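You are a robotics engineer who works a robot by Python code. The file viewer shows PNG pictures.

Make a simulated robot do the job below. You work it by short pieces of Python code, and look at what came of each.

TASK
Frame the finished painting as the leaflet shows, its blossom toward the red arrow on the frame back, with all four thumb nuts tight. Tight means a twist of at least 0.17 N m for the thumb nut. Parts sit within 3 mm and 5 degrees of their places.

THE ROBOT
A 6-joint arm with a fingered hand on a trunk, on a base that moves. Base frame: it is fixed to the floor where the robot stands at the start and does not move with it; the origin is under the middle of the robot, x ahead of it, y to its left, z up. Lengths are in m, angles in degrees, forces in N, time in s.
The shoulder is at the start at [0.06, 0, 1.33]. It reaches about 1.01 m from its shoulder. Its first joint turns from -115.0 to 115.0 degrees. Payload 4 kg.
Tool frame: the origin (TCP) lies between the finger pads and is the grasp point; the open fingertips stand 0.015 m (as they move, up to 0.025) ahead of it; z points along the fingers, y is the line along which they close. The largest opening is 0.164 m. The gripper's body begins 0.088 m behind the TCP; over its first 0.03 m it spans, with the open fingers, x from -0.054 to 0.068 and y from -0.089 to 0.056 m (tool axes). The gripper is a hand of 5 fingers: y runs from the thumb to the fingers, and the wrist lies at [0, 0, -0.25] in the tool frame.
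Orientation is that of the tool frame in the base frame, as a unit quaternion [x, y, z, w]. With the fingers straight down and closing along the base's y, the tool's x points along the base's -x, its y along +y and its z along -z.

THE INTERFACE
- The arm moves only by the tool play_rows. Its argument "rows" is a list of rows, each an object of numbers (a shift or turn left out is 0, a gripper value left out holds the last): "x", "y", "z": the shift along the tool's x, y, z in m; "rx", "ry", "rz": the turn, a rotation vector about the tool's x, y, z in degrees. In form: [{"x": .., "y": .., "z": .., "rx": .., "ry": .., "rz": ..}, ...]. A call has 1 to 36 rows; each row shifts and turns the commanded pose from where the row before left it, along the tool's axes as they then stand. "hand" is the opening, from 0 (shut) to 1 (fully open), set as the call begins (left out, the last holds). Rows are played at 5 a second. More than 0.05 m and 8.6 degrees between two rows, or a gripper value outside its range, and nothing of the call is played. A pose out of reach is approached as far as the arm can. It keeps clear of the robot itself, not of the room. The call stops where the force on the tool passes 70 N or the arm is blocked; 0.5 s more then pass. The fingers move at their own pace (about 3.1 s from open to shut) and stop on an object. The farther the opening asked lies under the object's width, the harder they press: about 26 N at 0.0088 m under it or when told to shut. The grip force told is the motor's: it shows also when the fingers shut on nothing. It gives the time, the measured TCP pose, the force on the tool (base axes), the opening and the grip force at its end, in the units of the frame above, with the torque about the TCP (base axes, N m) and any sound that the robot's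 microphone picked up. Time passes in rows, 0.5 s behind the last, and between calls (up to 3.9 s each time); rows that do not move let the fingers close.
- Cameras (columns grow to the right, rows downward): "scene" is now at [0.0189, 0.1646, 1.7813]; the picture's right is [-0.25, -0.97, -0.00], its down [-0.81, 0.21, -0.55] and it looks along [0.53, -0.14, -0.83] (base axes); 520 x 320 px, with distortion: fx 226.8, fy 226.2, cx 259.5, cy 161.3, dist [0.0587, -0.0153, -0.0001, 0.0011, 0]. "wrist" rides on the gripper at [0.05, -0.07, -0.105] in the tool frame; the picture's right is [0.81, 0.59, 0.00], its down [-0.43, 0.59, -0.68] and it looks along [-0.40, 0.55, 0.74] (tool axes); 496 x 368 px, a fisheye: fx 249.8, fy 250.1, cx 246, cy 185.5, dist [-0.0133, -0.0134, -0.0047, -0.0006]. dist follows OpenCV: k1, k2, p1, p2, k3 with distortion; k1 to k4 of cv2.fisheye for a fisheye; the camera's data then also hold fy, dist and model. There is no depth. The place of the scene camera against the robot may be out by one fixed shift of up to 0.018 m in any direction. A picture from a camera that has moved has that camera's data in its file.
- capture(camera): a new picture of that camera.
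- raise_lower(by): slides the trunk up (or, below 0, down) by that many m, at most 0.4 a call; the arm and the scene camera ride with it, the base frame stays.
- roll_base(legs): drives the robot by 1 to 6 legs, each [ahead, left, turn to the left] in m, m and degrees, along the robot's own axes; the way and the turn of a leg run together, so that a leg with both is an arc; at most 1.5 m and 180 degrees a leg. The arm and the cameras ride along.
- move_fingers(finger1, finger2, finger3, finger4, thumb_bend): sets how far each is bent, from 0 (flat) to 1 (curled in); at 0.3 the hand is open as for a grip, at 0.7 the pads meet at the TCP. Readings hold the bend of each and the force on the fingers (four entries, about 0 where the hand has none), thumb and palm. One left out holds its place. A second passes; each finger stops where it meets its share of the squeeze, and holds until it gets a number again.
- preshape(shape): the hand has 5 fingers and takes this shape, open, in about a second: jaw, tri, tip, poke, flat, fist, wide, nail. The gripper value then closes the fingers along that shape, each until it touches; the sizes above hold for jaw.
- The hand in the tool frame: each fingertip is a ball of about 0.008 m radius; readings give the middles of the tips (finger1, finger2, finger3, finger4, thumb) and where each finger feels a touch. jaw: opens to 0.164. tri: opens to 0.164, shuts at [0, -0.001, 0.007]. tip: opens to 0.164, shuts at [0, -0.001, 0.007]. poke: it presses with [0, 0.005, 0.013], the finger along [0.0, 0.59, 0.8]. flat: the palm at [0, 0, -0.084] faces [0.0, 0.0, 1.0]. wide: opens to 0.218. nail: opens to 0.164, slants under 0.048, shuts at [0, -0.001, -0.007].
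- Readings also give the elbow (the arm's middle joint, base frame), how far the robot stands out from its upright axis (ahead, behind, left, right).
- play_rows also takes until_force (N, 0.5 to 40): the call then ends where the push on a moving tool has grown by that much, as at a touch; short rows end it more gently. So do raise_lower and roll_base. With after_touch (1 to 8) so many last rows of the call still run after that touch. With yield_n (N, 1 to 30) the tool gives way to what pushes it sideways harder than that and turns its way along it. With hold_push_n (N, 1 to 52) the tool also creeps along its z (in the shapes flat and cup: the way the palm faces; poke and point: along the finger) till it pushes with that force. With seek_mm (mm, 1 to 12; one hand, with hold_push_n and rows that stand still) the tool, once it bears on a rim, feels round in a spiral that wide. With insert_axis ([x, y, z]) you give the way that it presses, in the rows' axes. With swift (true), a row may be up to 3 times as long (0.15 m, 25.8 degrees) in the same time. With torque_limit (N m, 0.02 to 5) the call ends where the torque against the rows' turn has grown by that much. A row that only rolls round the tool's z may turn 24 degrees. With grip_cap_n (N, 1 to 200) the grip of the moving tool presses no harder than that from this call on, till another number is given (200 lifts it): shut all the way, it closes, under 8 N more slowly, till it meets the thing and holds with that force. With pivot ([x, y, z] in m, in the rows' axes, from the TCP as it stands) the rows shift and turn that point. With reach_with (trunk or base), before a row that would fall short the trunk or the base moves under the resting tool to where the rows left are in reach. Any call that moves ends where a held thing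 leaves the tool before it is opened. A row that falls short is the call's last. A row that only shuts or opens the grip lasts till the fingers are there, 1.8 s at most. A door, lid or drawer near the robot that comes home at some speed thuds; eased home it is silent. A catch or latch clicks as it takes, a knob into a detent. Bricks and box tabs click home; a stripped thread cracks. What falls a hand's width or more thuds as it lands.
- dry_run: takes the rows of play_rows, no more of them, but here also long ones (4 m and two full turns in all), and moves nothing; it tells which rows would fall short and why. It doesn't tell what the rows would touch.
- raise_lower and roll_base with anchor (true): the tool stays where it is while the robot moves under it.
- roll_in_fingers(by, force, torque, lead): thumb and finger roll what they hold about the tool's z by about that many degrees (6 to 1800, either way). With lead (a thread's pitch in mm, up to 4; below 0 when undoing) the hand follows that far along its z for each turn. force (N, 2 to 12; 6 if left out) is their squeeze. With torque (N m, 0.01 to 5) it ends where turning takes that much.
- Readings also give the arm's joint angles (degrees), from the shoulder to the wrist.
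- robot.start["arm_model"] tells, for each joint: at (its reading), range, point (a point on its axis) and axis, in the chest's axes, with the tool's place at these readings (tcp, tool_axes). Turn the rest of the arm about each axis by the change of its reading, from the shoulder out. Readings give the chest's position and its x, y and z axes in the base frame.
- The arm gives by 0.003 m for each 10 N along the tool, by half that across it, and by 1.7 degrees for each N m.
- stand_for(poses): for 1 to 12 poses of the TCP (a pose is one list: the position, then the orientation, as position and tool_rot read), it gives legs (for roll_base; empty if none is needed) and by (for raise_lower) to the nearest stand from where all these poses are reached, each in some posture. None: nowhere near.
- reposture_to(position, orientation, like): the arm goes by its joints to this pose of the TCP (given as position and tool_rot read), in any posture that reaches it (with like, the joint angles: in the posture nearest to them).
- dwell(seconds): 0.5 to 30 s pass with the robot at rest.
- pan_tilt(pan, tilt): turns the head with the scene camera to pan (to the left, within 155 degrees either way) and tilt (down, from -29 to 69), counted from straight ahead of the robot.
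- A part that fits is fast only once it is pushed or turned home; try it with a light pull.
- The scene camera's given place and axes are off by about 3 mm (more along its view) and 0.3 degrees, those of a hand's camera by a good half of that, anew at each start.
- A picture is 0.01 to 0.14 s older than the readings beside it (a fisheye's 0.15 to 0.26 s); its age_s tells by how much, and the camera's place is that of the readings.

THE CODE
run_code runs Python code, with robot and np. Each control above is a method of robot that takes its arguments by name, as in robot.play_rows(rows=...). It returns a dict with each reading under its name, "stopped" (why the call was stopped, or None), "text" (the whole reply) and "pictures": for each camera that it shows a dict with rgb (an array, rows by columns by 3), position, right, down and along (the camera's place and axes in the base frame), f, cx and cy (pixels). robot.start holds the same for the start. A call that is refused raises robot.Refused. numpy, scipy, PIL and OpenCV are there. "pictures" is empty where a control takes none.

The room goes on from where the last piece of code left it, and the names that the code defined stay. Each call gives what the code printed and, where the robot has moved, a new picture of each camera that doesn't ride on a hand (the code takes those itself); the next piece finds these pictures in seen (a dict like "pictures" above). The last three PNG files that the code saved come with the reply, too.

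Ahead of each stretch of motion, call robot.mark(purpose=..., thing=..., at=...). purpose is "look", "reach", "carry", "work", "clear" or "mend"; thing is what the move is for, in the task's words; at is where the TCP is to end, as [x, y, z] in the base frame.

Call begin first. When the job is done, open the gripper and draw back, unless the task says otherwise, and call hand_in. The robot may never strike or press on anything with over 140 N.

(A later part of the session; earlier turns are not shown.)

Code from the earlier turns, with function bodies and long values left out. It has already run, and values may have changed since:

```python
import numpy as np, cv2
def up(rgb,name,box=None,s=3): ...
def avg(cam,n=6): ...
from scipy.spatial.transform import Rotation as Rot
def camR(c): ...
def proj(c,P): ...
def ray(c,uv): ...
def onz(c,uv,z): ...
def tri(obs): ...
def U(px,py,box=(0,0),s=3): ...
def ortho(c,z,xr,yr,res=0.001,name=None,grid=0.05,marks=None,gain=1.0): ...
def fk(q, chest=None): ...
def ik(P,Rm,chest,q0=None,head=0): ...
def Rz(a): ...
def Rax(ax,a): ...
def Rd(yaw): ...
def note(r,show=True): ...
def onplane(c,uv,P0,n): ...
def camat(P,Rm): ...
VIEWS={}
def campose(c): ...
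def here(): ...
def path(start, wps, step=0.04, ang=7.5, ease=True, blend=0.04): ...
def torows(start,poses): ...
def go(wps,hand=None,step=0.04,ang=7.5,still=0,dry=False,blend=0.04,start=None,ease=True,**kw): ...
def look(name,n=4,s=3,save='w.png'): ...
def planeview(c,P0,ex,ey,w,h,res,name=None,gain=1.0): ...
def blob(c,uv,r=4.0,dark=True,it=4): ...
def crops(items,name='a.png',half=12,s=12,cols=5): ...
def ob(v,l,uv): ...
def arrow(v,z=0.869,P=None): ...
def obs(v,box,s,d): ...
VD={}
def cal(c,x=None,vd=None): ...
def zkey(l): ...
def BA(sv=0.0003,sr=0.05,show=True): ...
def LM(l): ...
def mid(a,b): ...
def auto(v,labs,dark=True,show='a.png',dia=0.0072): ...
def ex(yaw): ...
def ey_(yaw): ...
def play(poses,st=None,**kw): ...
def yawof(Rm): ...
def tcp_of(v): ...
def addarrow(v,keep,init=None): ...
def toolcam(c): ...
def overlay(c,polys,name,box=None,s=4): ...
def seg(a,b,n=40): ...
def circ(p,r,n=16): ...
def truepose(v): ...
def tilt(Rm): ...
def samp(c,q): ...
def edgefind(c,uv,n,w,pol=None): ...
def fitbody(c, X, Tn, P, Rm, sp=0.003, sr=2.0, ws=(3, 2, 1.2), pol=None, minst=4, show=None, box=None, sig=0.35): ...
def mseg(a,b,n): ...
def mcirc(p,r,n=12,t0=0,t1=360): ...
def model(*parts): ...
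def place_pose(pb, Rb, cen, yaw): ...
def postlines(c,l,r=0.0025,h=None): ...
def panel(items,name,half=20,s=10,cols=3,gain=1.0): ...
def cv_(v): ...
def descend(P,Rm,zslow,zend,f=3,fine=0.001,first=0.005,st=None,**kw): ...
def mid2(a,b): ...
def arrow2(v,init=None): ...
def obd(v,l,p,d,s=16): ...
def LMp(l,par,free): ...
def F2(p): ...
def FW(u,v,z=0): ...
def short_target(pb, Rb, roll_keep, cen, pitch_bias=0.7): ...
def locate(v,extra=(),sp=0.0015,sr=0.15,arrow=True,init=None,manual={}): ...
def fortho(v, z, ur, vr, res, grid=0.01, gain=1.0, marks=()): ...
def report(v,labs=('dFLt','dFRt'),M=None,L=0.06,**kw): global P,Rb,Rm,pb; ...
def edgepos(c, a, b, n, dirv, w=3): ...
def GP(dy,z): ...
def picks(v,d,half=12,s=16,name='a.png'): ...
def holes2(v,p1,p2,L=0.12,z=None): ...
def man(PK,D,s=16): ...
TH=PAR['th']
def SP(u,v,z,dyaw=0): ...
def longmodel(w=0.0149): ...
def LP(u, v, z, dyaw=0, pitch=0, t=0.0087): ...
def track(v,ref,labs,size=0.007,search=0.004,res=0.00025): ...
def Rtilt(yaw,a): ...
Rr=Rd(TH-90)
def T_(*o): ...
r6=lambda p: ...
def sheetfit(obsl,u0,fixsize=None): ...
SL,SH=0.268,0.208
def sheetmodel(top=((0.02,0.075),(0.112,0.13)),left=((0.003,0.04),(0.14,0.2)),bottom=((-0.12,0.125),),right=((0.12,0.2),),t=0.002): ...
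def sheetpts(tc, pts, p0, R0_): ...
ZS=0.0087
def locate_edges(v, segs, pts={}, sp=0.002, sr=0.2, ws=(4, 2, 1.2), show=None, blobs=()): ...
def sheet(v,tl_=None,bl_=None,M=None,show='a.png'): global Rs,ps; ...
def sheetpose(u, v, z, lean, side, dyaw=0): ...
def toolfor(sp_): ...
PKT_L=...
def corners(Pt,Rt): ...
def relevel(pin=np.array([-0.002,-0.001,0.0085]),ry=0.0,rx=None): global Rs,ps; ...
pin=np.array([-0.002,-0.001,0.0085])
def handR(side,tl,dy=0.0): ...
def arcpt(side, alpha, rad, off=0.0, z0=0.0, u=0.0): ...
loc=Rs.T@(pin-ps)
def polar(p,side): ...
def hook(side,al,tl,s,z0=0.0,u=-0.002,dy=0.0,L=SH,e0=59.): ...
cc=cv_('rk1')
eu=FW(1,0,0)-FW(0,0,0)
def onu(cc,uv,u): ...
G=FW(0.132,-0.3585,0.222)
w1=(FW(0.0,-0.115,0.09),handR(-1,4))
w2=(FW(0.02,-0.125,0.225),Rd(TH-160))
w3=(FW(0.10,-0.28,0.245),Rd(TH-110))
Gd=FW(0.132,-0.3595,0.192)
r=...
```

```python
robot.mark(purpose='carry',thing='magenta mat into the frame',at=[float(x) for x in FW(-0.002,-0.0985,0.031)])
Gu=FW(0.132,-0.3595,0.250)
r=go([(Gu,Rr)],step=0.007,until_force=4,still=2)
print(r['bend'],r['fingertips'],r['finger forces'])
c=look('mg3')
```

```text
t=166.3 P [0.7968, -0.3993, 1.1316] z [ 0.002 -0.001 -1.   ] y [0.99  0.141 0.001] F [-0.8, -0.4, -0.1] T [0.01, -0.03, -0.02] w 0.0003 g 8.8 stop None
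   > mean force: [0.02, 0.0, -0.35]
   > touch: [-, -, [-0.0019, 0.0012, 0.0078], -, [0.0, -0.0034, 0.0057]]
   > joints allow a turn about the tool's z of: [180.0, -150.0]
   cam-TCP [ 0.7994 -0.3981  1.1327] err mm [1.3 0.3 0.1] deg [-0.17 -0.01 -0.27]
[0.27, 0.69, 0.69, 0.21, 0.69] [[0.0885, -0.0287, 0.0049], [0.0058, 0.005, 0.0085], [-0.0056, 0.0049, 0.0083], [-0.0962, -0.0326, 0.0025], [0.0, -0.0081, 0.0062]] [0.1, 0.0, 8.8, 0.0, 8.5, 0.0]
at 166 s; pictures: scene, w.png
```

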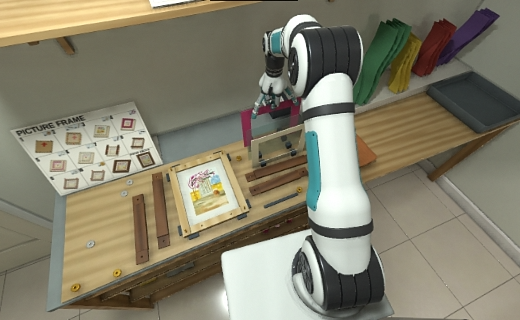

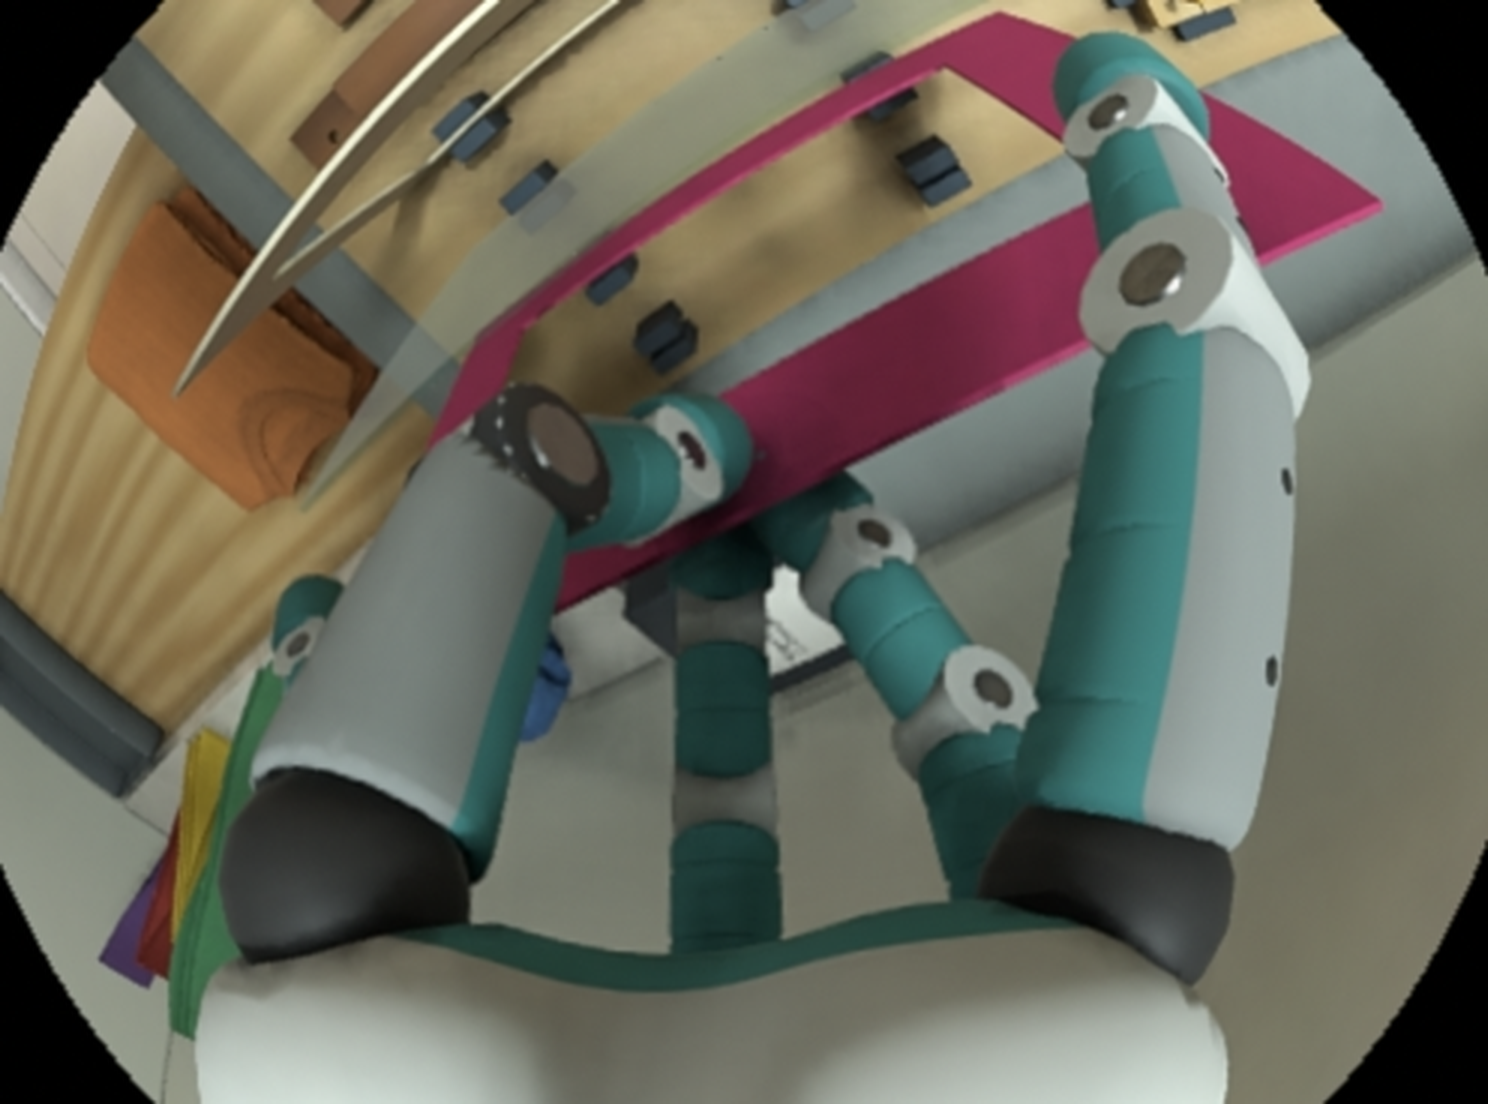

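```python
def matmodel(b=0.039,t=0.002):
    return model(mseg((0.02,t,0),(0.075,t,0),10),mseg((0.112,t,0),(0.13,t,0),6),mseg((SL/2,0,0.003),(SL/2,0,0.04),10),mseg((SL/2,0,0.15),(SL/2,0,0.2),8),
                 mseg((-0.12,0,SH),(0.125,0,SH),24),mseg((-SL/2,0,0.12),(-SL/2,0,0.2),10),
                 mseg((0.0,0,b),(0.085,0,b),12),mseg((SL/2-b,t,0.07),(SL/2-b,t,SH-b-0.005),8),mseg((-0.08,t,SH-b),(0.09,t,SH-b),14))
MM=matmodel()
tc=toolcam(VIEWS['mg3'])
ps,Rs=sheetpts(tc,[(U(1381,202),(SL/2,0,0)),(U(1000,12),(SL/2,0,SH)),(U(478,338),(-SL/2,0,SH))],np.array([0,-0.003,-0.0035]),np.eye(3))
print(ps,np.degrees(Rot.from_matrix(Rs).as_rotvec()))
ps,Rs=fitbody(tc,*MM,ps,Rs,sp=0.002,sr=3,ws=(2,1.5,1.2),show='b.png')
P,Rm=truepose('mg3')
print(ps,np.degrees(Rot.from_matrix(Rs).as_rotvec()),corners(P,Rm))
```

```text
[-0.0011 -0.0025 -0.0069] [4.2829 0.7822 1.5292]
fit n=102/102 med|e| 0.17 px; P [ 0.0016 -0.0012 -0.0049] rot [ 0.73 -0.45  0.32] sd mm [0.41 0.26 0.32] deg [0.07 0.11 0.06]
[ 0.0016 -0.0012 -0.0049] [5.0017 0.3328 1.8684] [[ 119.  -222.9   48. ]
 [ 108.9 -490.7   47.6]
 [ 137.2 -223.9  255.2]
 [ 127.1 -491.7  254.8]]
at 166 s; pictures: b.png
```

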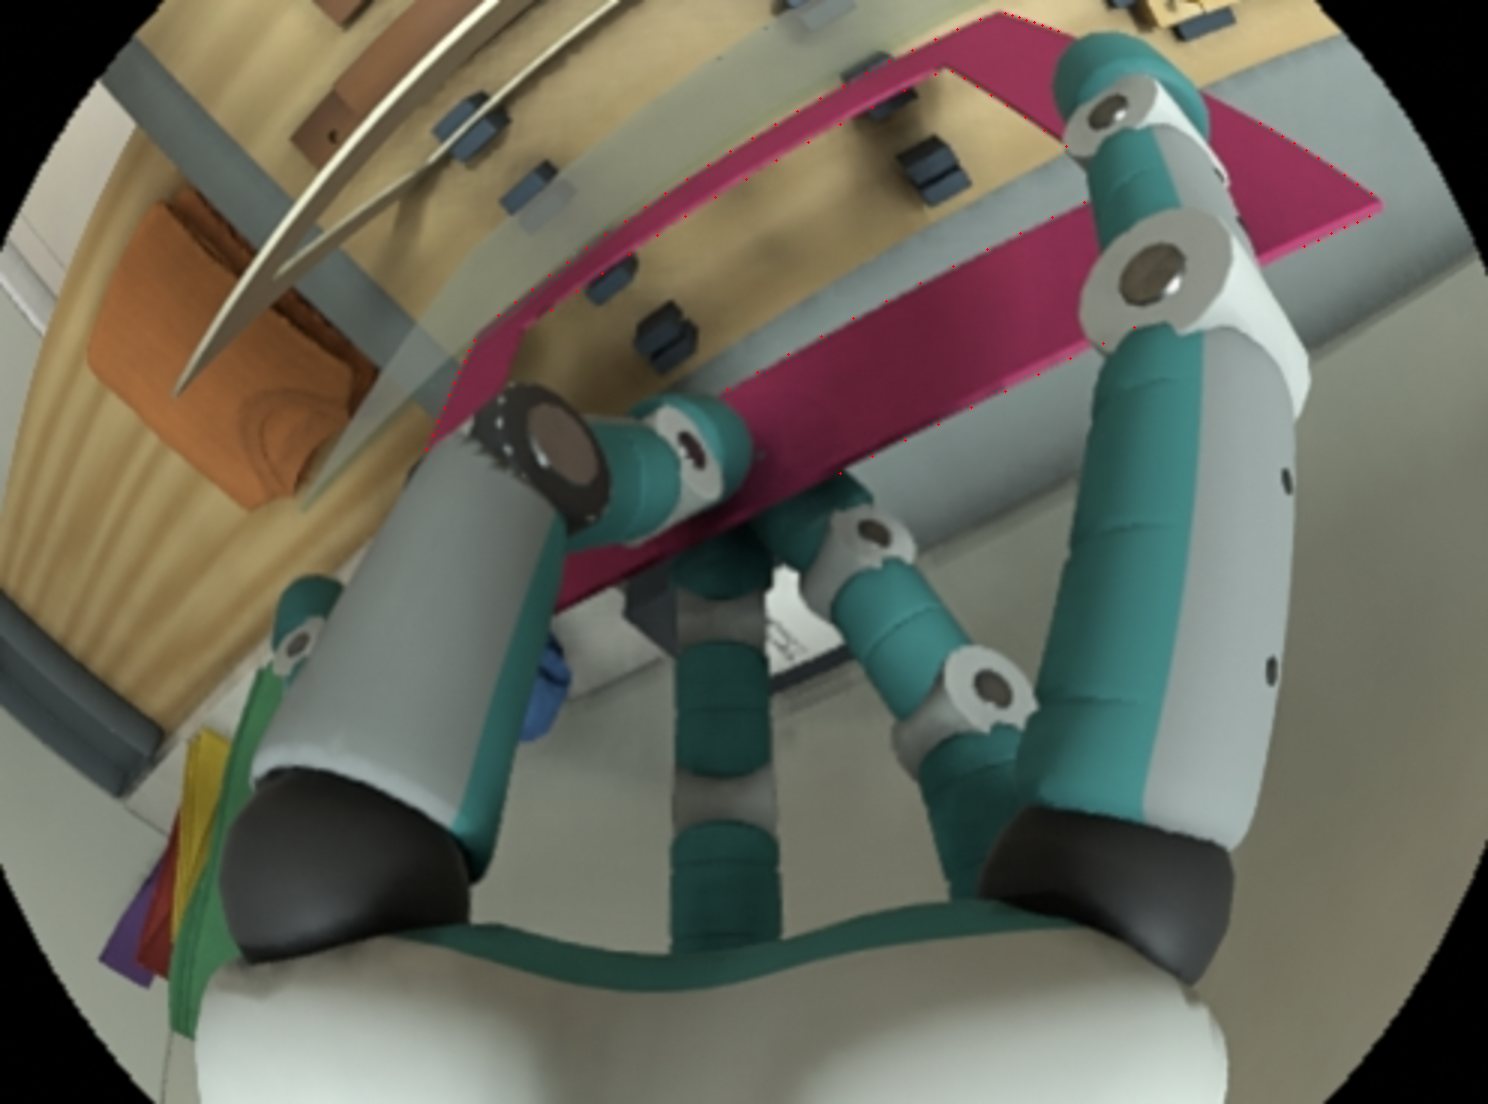

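```python
A=(FW(0.134,-0.065,0.250),Rr); B=toolfor(sheetpose(0,0.072,0.048,9,-1,-9)); C=toolfor(sheetpose(0,0.072,0.017,9,-1,-9))
st=here(); ps_=path(st,[A,B,C],0.025,5.5,True,0.03); print(len(ps_))
for p in ps_[::3]: print(corners(*p)[:2].ravel())
```

```text
33
[ 119.  -214.3   48.   109.  -482.1   47.6]
[ 119.  -146.6   48.1  109.3 -414.4   47.5]
[ 119.   -72.7   48.2  109.6 -340.5   47.4]
[ 119.1    1.2   48.2  110.  -266.6   47.2]
[ 117.7   68.4   48.3  105.7 -199.4   47. ]
[ 133.5   90.8   49.4   47.2 -162.9   46. ]
[ 145.9   98.2   50.    -7.7 -121.3   45.4]
[154.2  96.   50.2 -54.7 -71.9  45.4]
[155.7  85.6  49.9 -91.8 -17.2  45.9]
[ 148.4   69.4   49.1 -117.9   39.8   46.8]
[ 133.    50.5   41.9 -131.7   92.5   41.9]
at 166 s; pictures: none, as the robot has not moved
```

```python
r=go([A,B,C],step=0.025,ang=5.5,blend=0.03,still=2)
c=look('mg4'); VD['mg4']=np.zeros(6)
P,Rm=locate_edges('mg4',PKT_L,show='a.png',blobs=('RSLn','RLLn'))
```

```text
t=173.5 P [0.6006, -0.0246, 1.1002] z [-0.003  0.066 -0.998] y [ 0.026 -0.997 -0.066] F [0.1, -0.4, -0.4] T [-0.01, 0.0, 0.0] w 0.0003 g 9.5 stop None
   > mean force: [0.0, 0.01, -0.68]
   > touch: [-, -, [-0.0028, 0.001, 0.0086], -, [0.0003, -0.0028, 0.0055]]
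   > joints allow a turn about the tool's z of: [50.0, -290.0]
   cam-TCP [ 0.6007 -0.0246  1.0999] err mm [-2.9 -0.8 -0.2] deg [-0.22  0.09  0.17]
mg4 n 40/51 med 0.29 px {'RSLn': [0.0, 0.1], 'RLLn': [0.8, 0.0]} vd [-0.3 -0.4 -0.2] [-0.02 -0.01 -0.09] sd [1.14 0.84 0.66]
  pose [-0.0102  0.0385  0.2171] yaw-TH -187.03 tilt [3.76 0.29]
at 174 s; pictures: scene, w.png, a.png
```

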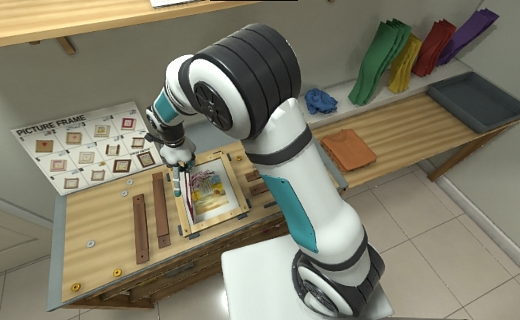

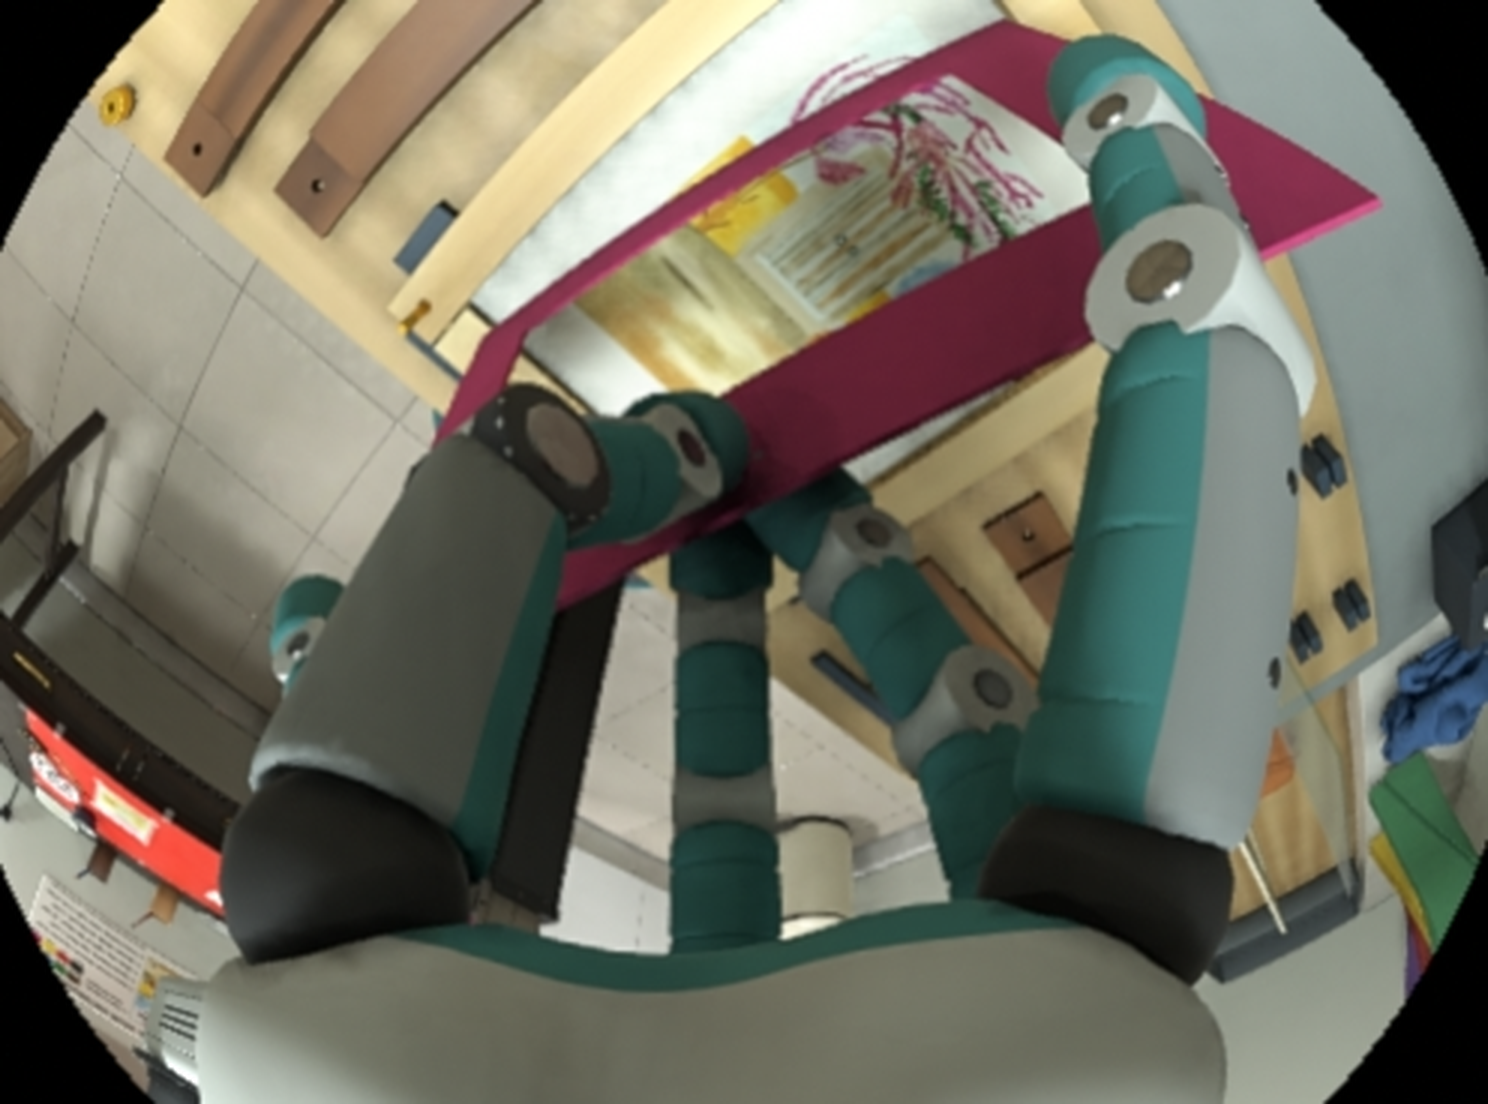

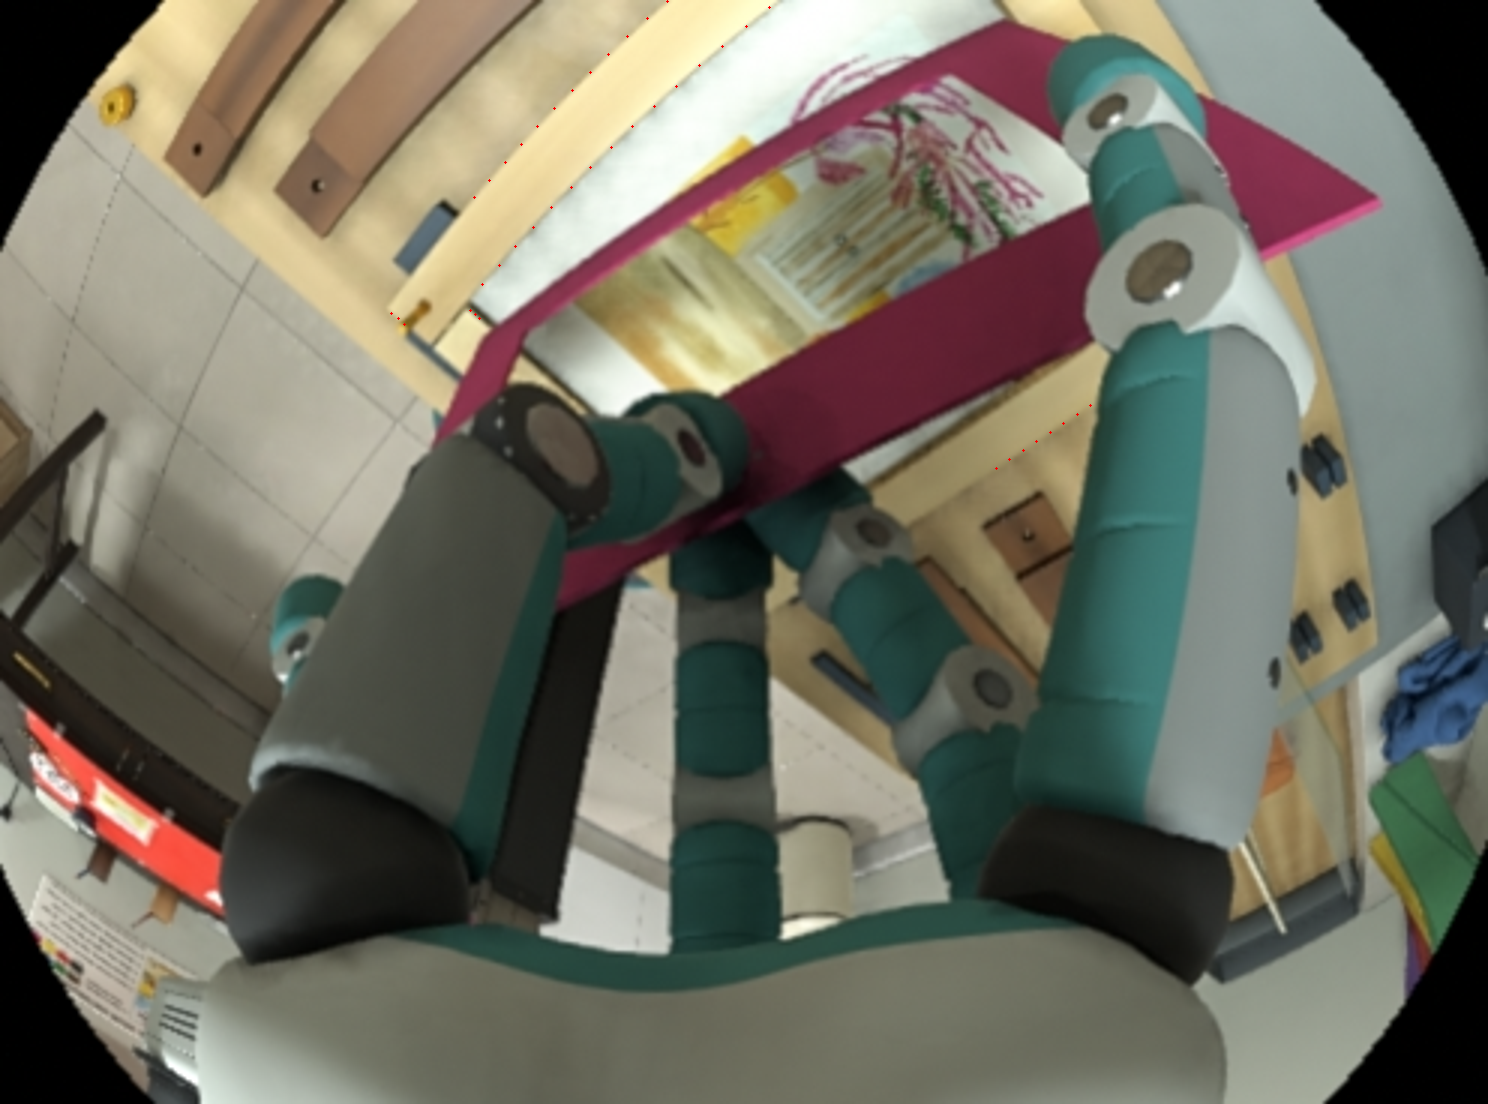

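```python
PK4=PKT_L[:3]+[((0.135,0.052,ZS),(0.135,0.044,ZS),4),((0.165,0.042,ZS),(0.165,0.03,ZS),4),((0.135,0.052,ZS),(0.135,0.044,ZS),2)]+PKT_L[5:]+[((-0.135,0.065,ZS),(-0.135,0.04,ZS),5)]
P,Rm=locate_edges('mg4',PK4,show='a.png',blobs=('RSLn','RLLn'))
tc=toolcam(VIEWS['mg4'])
ps,Rs=fitbody(tc,*MM,ps,Rs,sp=0.002,sr=3,ws=(4,2,1.5,1.2),show='b.png')
print(ps,np.degrees(Rot.from_matrix(Rs).as_rotvec()),corners(P,Rm))
```

```text
mg4 n 49/57 med 0.21 px {'RSLn': [0.0, 0.1], 'RLLn': [0.8, 0.1]} vd [-0.3 -0.3 -0.1] [-0.02 -0.01 -0.09] sd [1.03 0.84 0.49]
  pose [-0.0101  0.0386  0.2172] yaw-TH -187.02 tilt [3.76 0.28]
fit n=102/102 med|e| 0.14 px; P [ 0.0017 -0.0019 -0.0048] rot [-1.17 -0.1   0.11] sd mm [0.44 0.28 0.33] deg [0.08 0.12 0.06]
[ 0.0017 -0.0019 -0.0048] [3.829  0.2578 1.9749] [[ 127.9   46.2   15.6]
 [-136.8   88.2   16.3]
 [ 124.1   19.   221.8]
 [-140.6   61.   222.5]]
at 174 s; pictures: a.png, b.png
```

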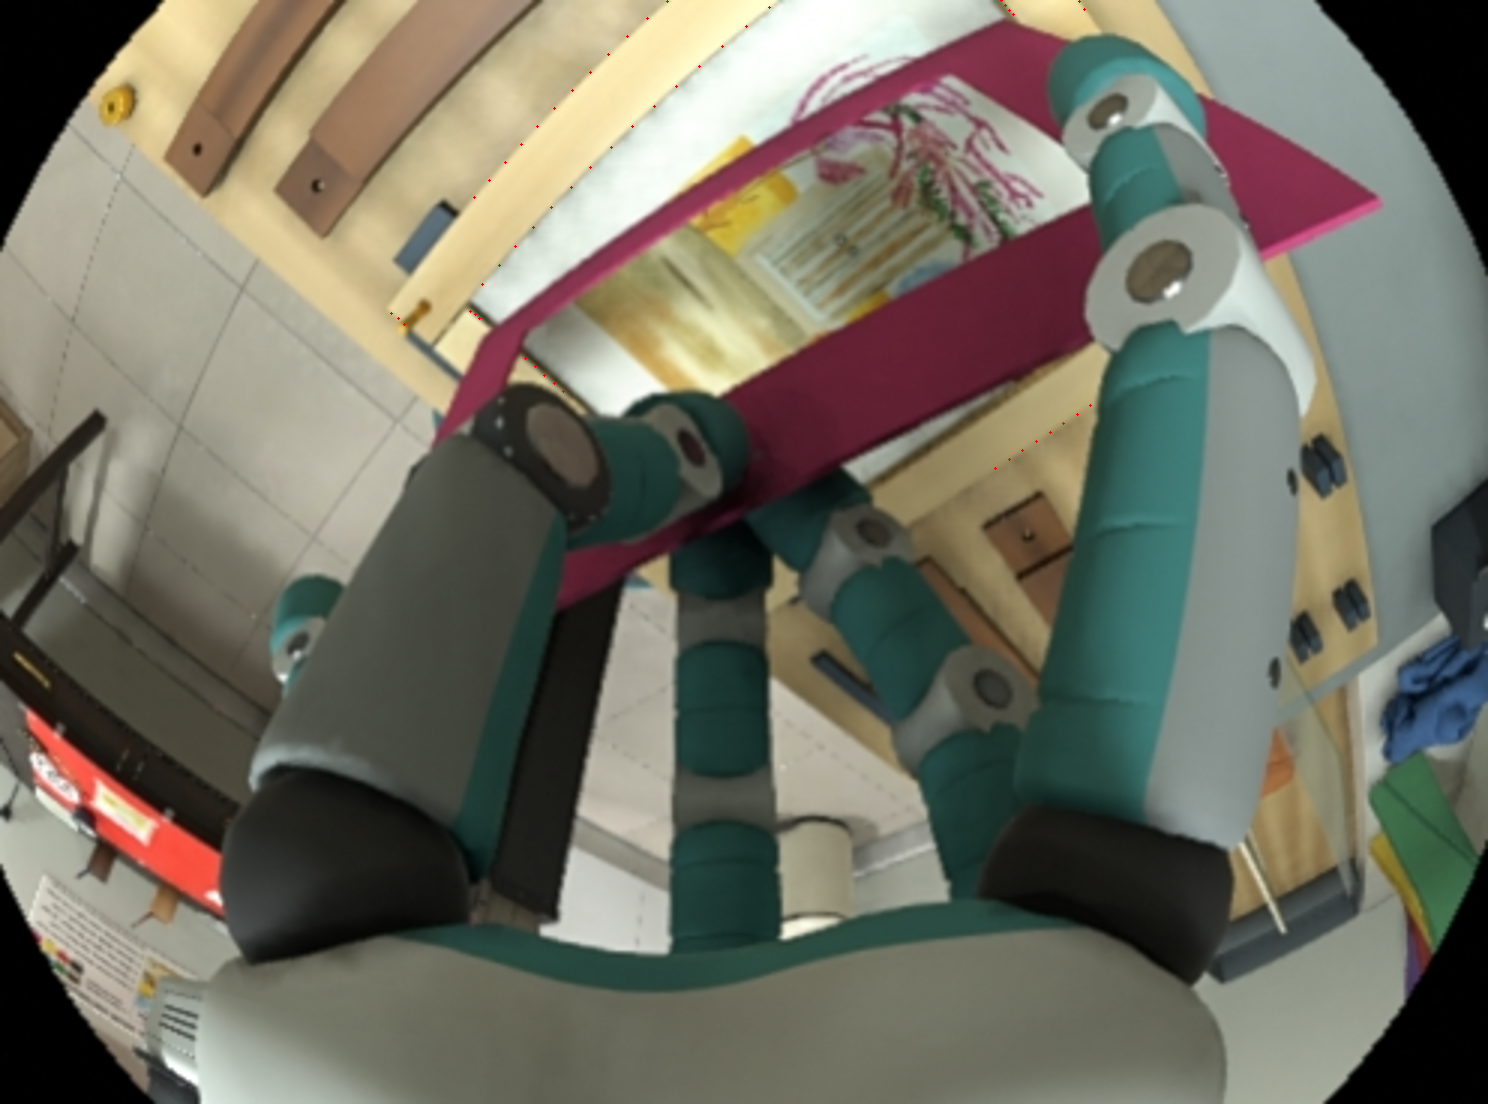

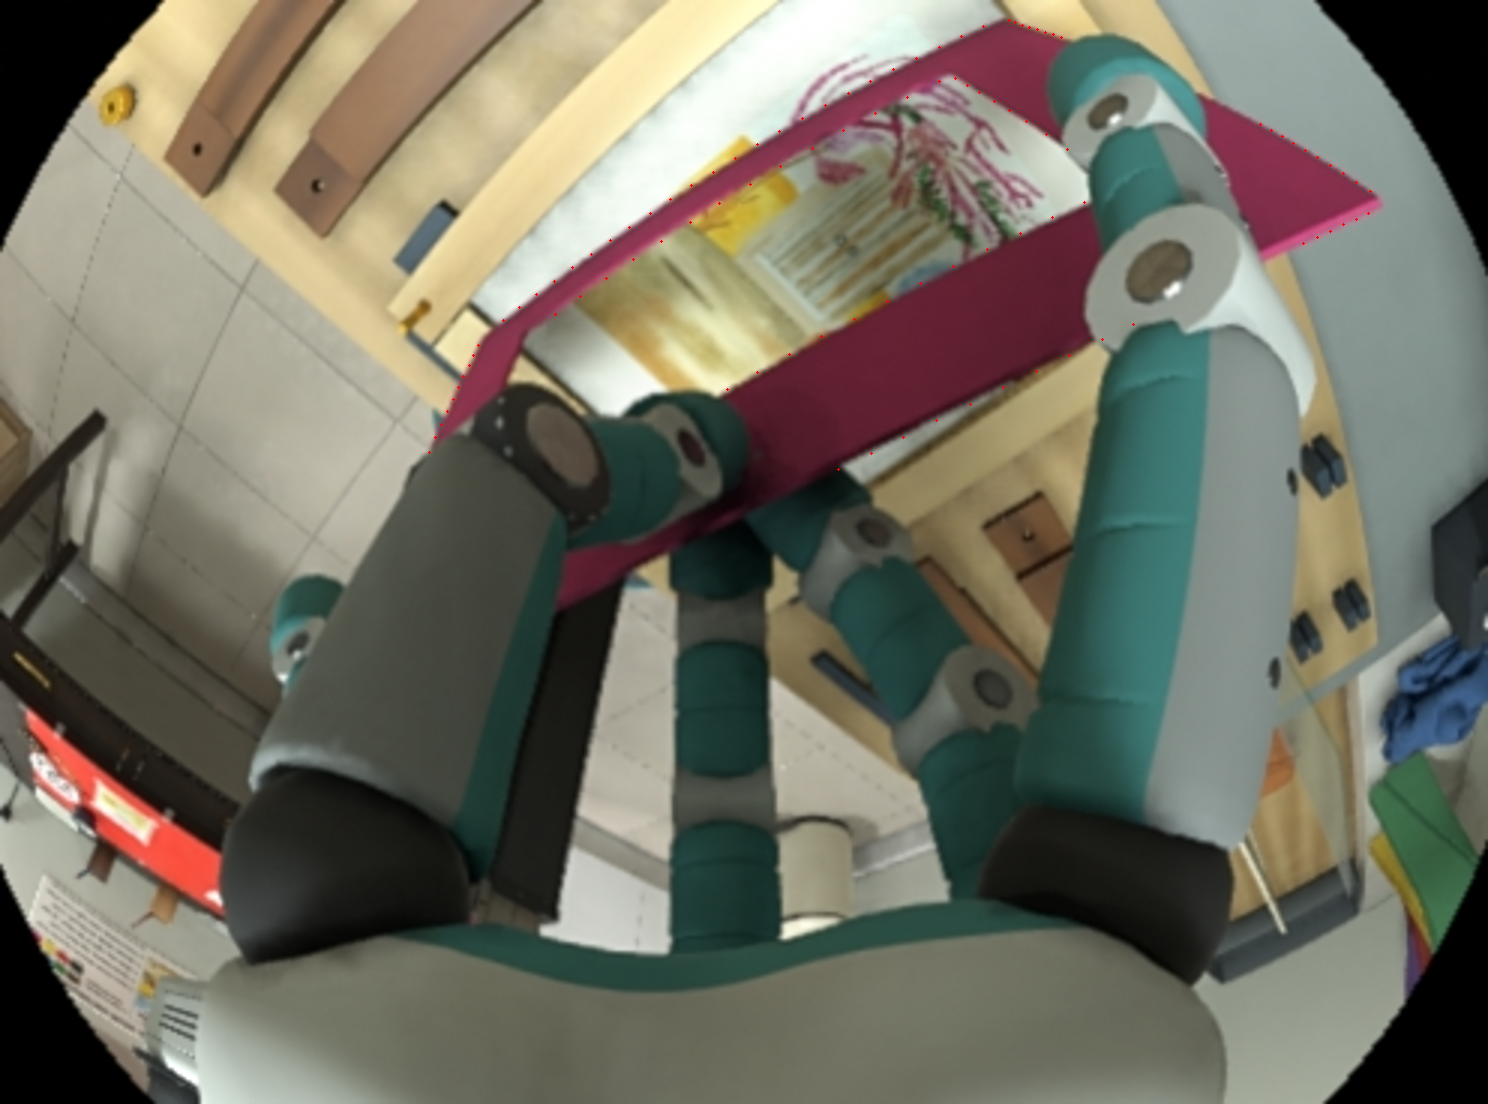

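```python
A=toolfor(sheetpose(0,0.070,0.012,7.6,-1,-9)); B=toolfor(sheetpose(0,0.072,0.0052,7.6,-1,-9))
C=toolfor(sheetpose(0,0.094,0.005,9,-1,-2)); D=toolfor(sheetpose(0,0.1055,0.0045,10,-1,0))
poses=path((P,Rm),[A],step=0.003,ang=1,ease=False)+path(A,[B],step=0.0025,ease=False)+path(B,[C,D],0.0045,1.5,True,0.004)
r=play(poses,(P,Rm),until_force=2.5,still=2)
c=look('mg5'); VD['mg5']=VD['mg4'].copy()
PK5=[((-0.12,0.135,ZS),(0.09,0.135,ZS),16),((-0.12,0.105,ZS),(0.12,0.105,ZS),16),((-0.135,0.0,ZS),(-0.135,-0.04,ZS),4),((-0.165,-0.03,ZS),(-0.165,-0.09,ZS),4),((-0.165,0.132,ZS),(-0.165,0.11,ZS),3),((0.165,0.13,ZS),(0.165,0.11,ZS),3),((-0.08,-0.135,ZS),(-0.04,-0.135,ZS),4),((0.02,-0.135,ZS),(0.07,-0.135,ZS),6)]
P,Rm=locate_edges('mg5',PK5,show=None,blobs=('RSLn','RLLn'))
ps,Rs=fitbody(toolcam(c),*MM,ps,Rs,sp=0.002,sr=3,ws=(3,2,1.5,1.2),show='b.png')
print(ps,np.degrees(Rot.from_matrix(Rs).as_rotvec()),corners(P,Rm))
```

```text
t=177.1 P [0.605, 0.0053, 1.0874] z [-0.02   0.111 -0.994] y [ 0.177 -0.978 -0.112] F [0.9, -0.1, 0.4] T [-0.01, -0.01, 0.01] w 0.0003 g 9.1 stop None
   > mean force: [0.41, 0.38, -0.34]
   > touch: [-, -, [-0.0028, 0.0006, 0.0084], -, [0.0002, -0.0031, 0.0059]]
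   > joints allow a turn about the tool's z of: [60.0, -280.0]
   cam-TCP [0.6054 0.0056 1.088 ] yaw -169.67
mg5 n 47/56 med 0.15 px {'RSLn': [0.0, 0.0], 'RLLn': [0.9, -0.0]} vd [-0.3  0.7 -0.3] [-0.06 -0.07  0.02] sd [1.16 0.73 0.72]
  pose [-0.0008  0.0685  0.2052] yaw-TH -177.90 tilt [6.27 1.06]
fit n=102/102 med|e| 0.15 px; P [ 0.0016 -0.0022 -0.0046] rot [-0.55  0.08  0.2 ] sd mm [0.45 0.29 0.33] deg [0.08 0.13 0.06]
[ 0.0016 -0.0022 -0.0046] [3.279  0.3564 2.1739] [[ 135.2  104.8    5.2]
 [-132.8  105.3    4.6]
 [ 134.7   70.   210.3]
 [-133.3   70.5  209.7]]
at 177 s; pictures: scene, w.png, b.png
```

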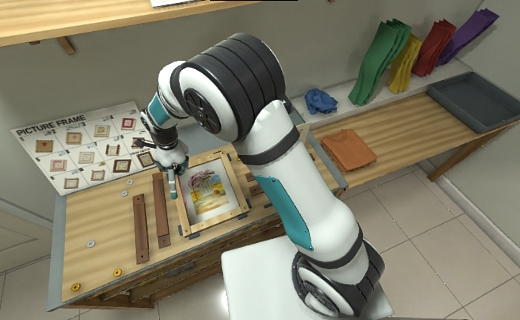

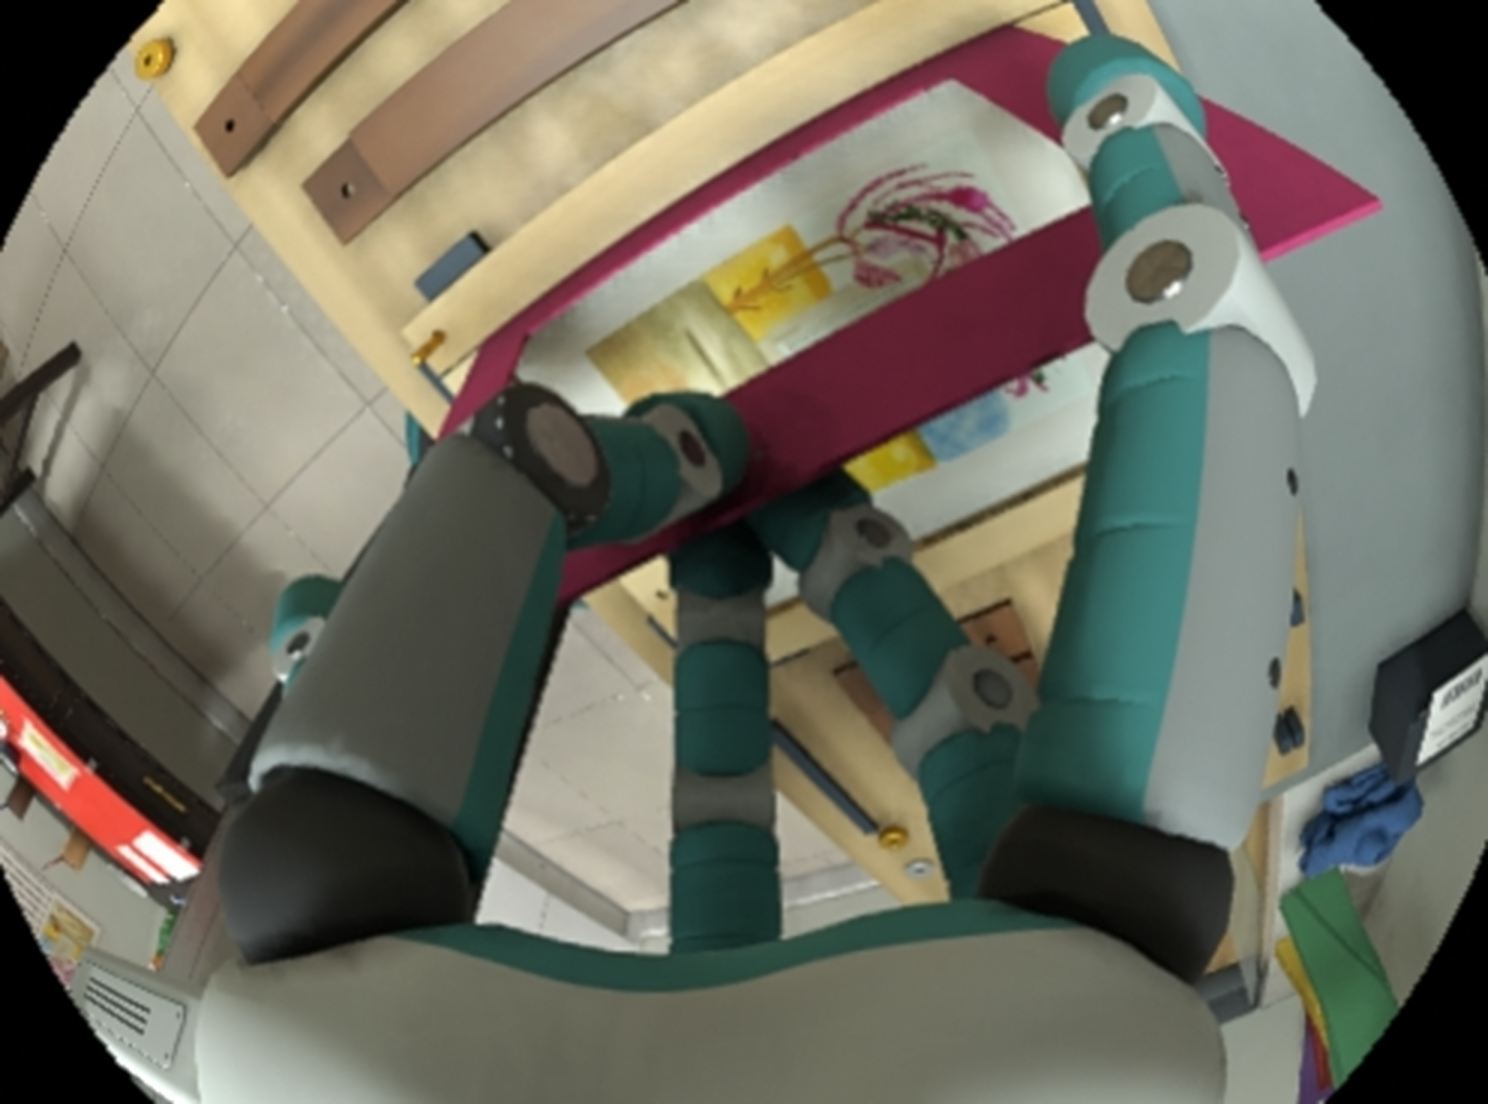

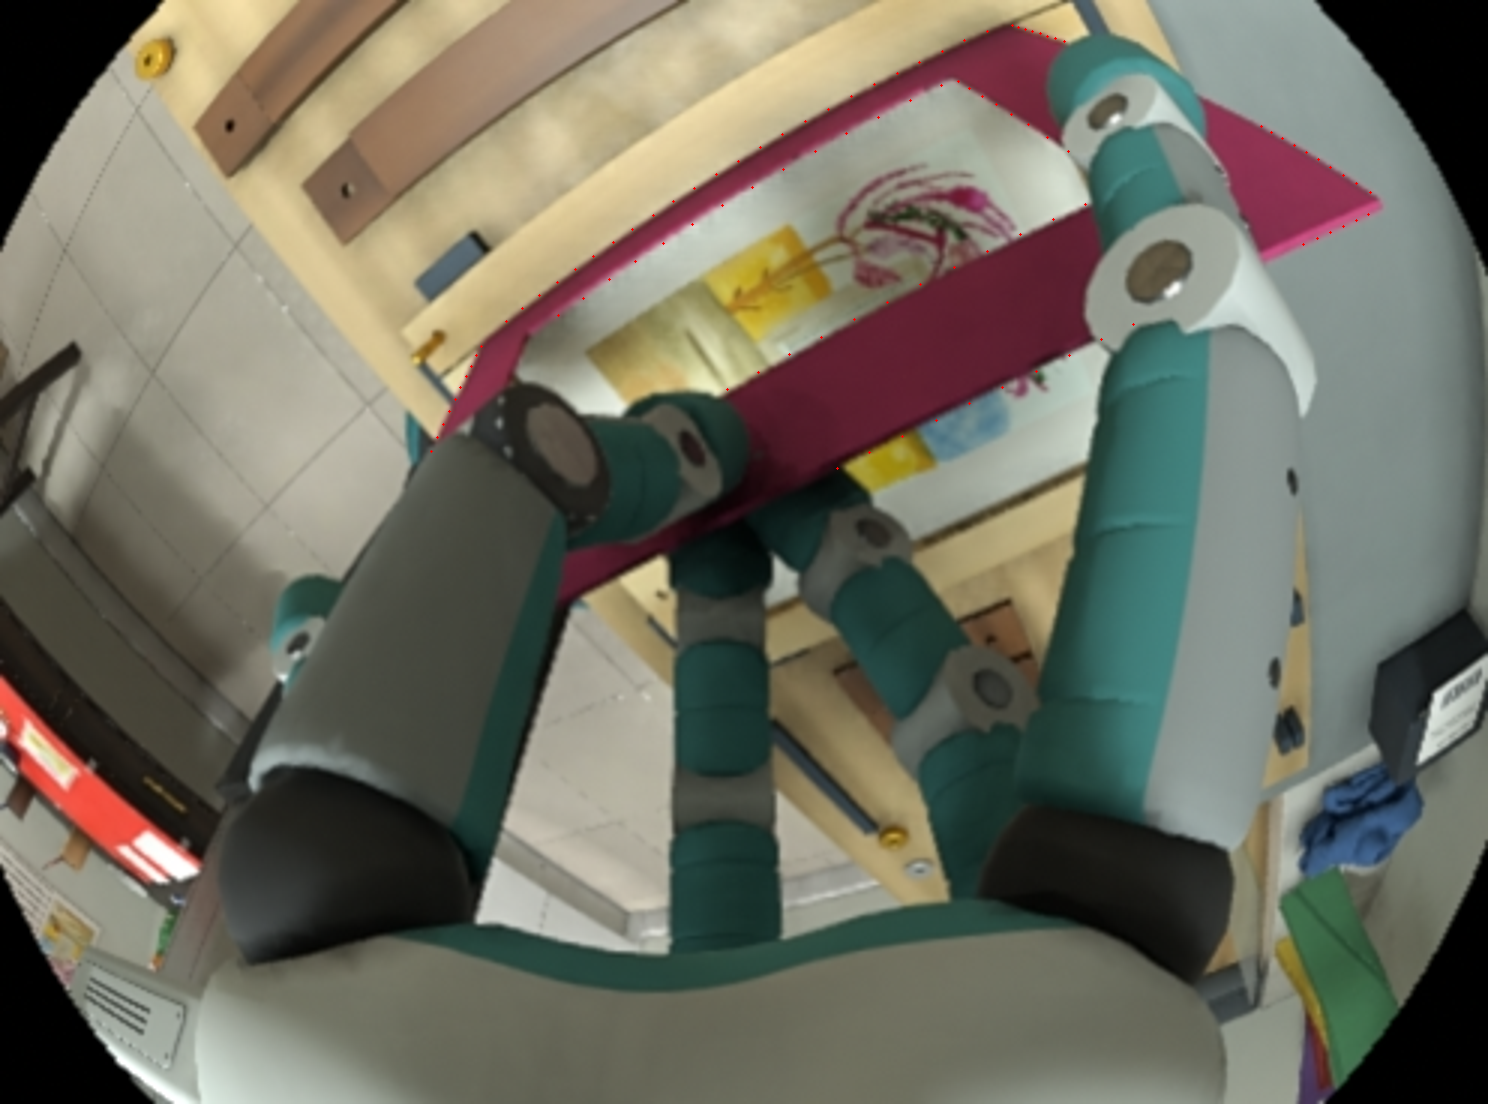

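```python
def lean_arc(z0,extra=0.0004,u=None):
    global loc
    loc=Rs.T@(pin-ps); dy=np.degrees(Rot.from_matrix(Rs).as_rotvec())[2]
    if u is None: u=loc[0]
    wps=[]
    for al,tl in [(78,9),(74,13.5),(69,19),(64,24)]:
        Rt=handR(-1,tl,dy); wps.append((arcpt(-1,al,SH-loc[2]+extra,loc[1],z0,u)-Rt@pin,Rt))
    print('loc',loc.round(4),[F2(w[0]).round(4).tolist() for w in wps]); return wps
wps=lean_arc(0.002)
r=go(wps,start=(P,Rm),step=0.006,ang=2,still=0,until_force=5,blend=0.003)
c=look('mg6')
```

```text
loc [-0.0036  0.0021  0.013 ] [[-0.0015, 0.0601, 0.2014], [-0.0015, 0.0463, 0.1979], [-0.0015, 0.0294, 0.1921], [-0.0015, 0.0132, 0.185]]
t=180.2 P [0.6119, -0.0487, 1.0664] z [-0.062  0.405 -0.912] y [ 0.168 -0.897 -0.409] F [0.0, 0.1, -1.3] T [-0.06, 0.01, 0.03] w 0.0003 g 9.3 stop None
   > touch: [-, -, [-0.0034, 0.001, 0.0076], -, [0.0002, -0.0038, 0.0063]]
   > joints allow a turn about the tool's z of: [100.0, -240.0]
   cam-TCP [ 0.6126 -0.0486  1.0675] err mm [ 0.2  0.1 -0. ] deg [ 0.02  0.13 -0.02]
at 180 s; pictures: scene, w.png
```

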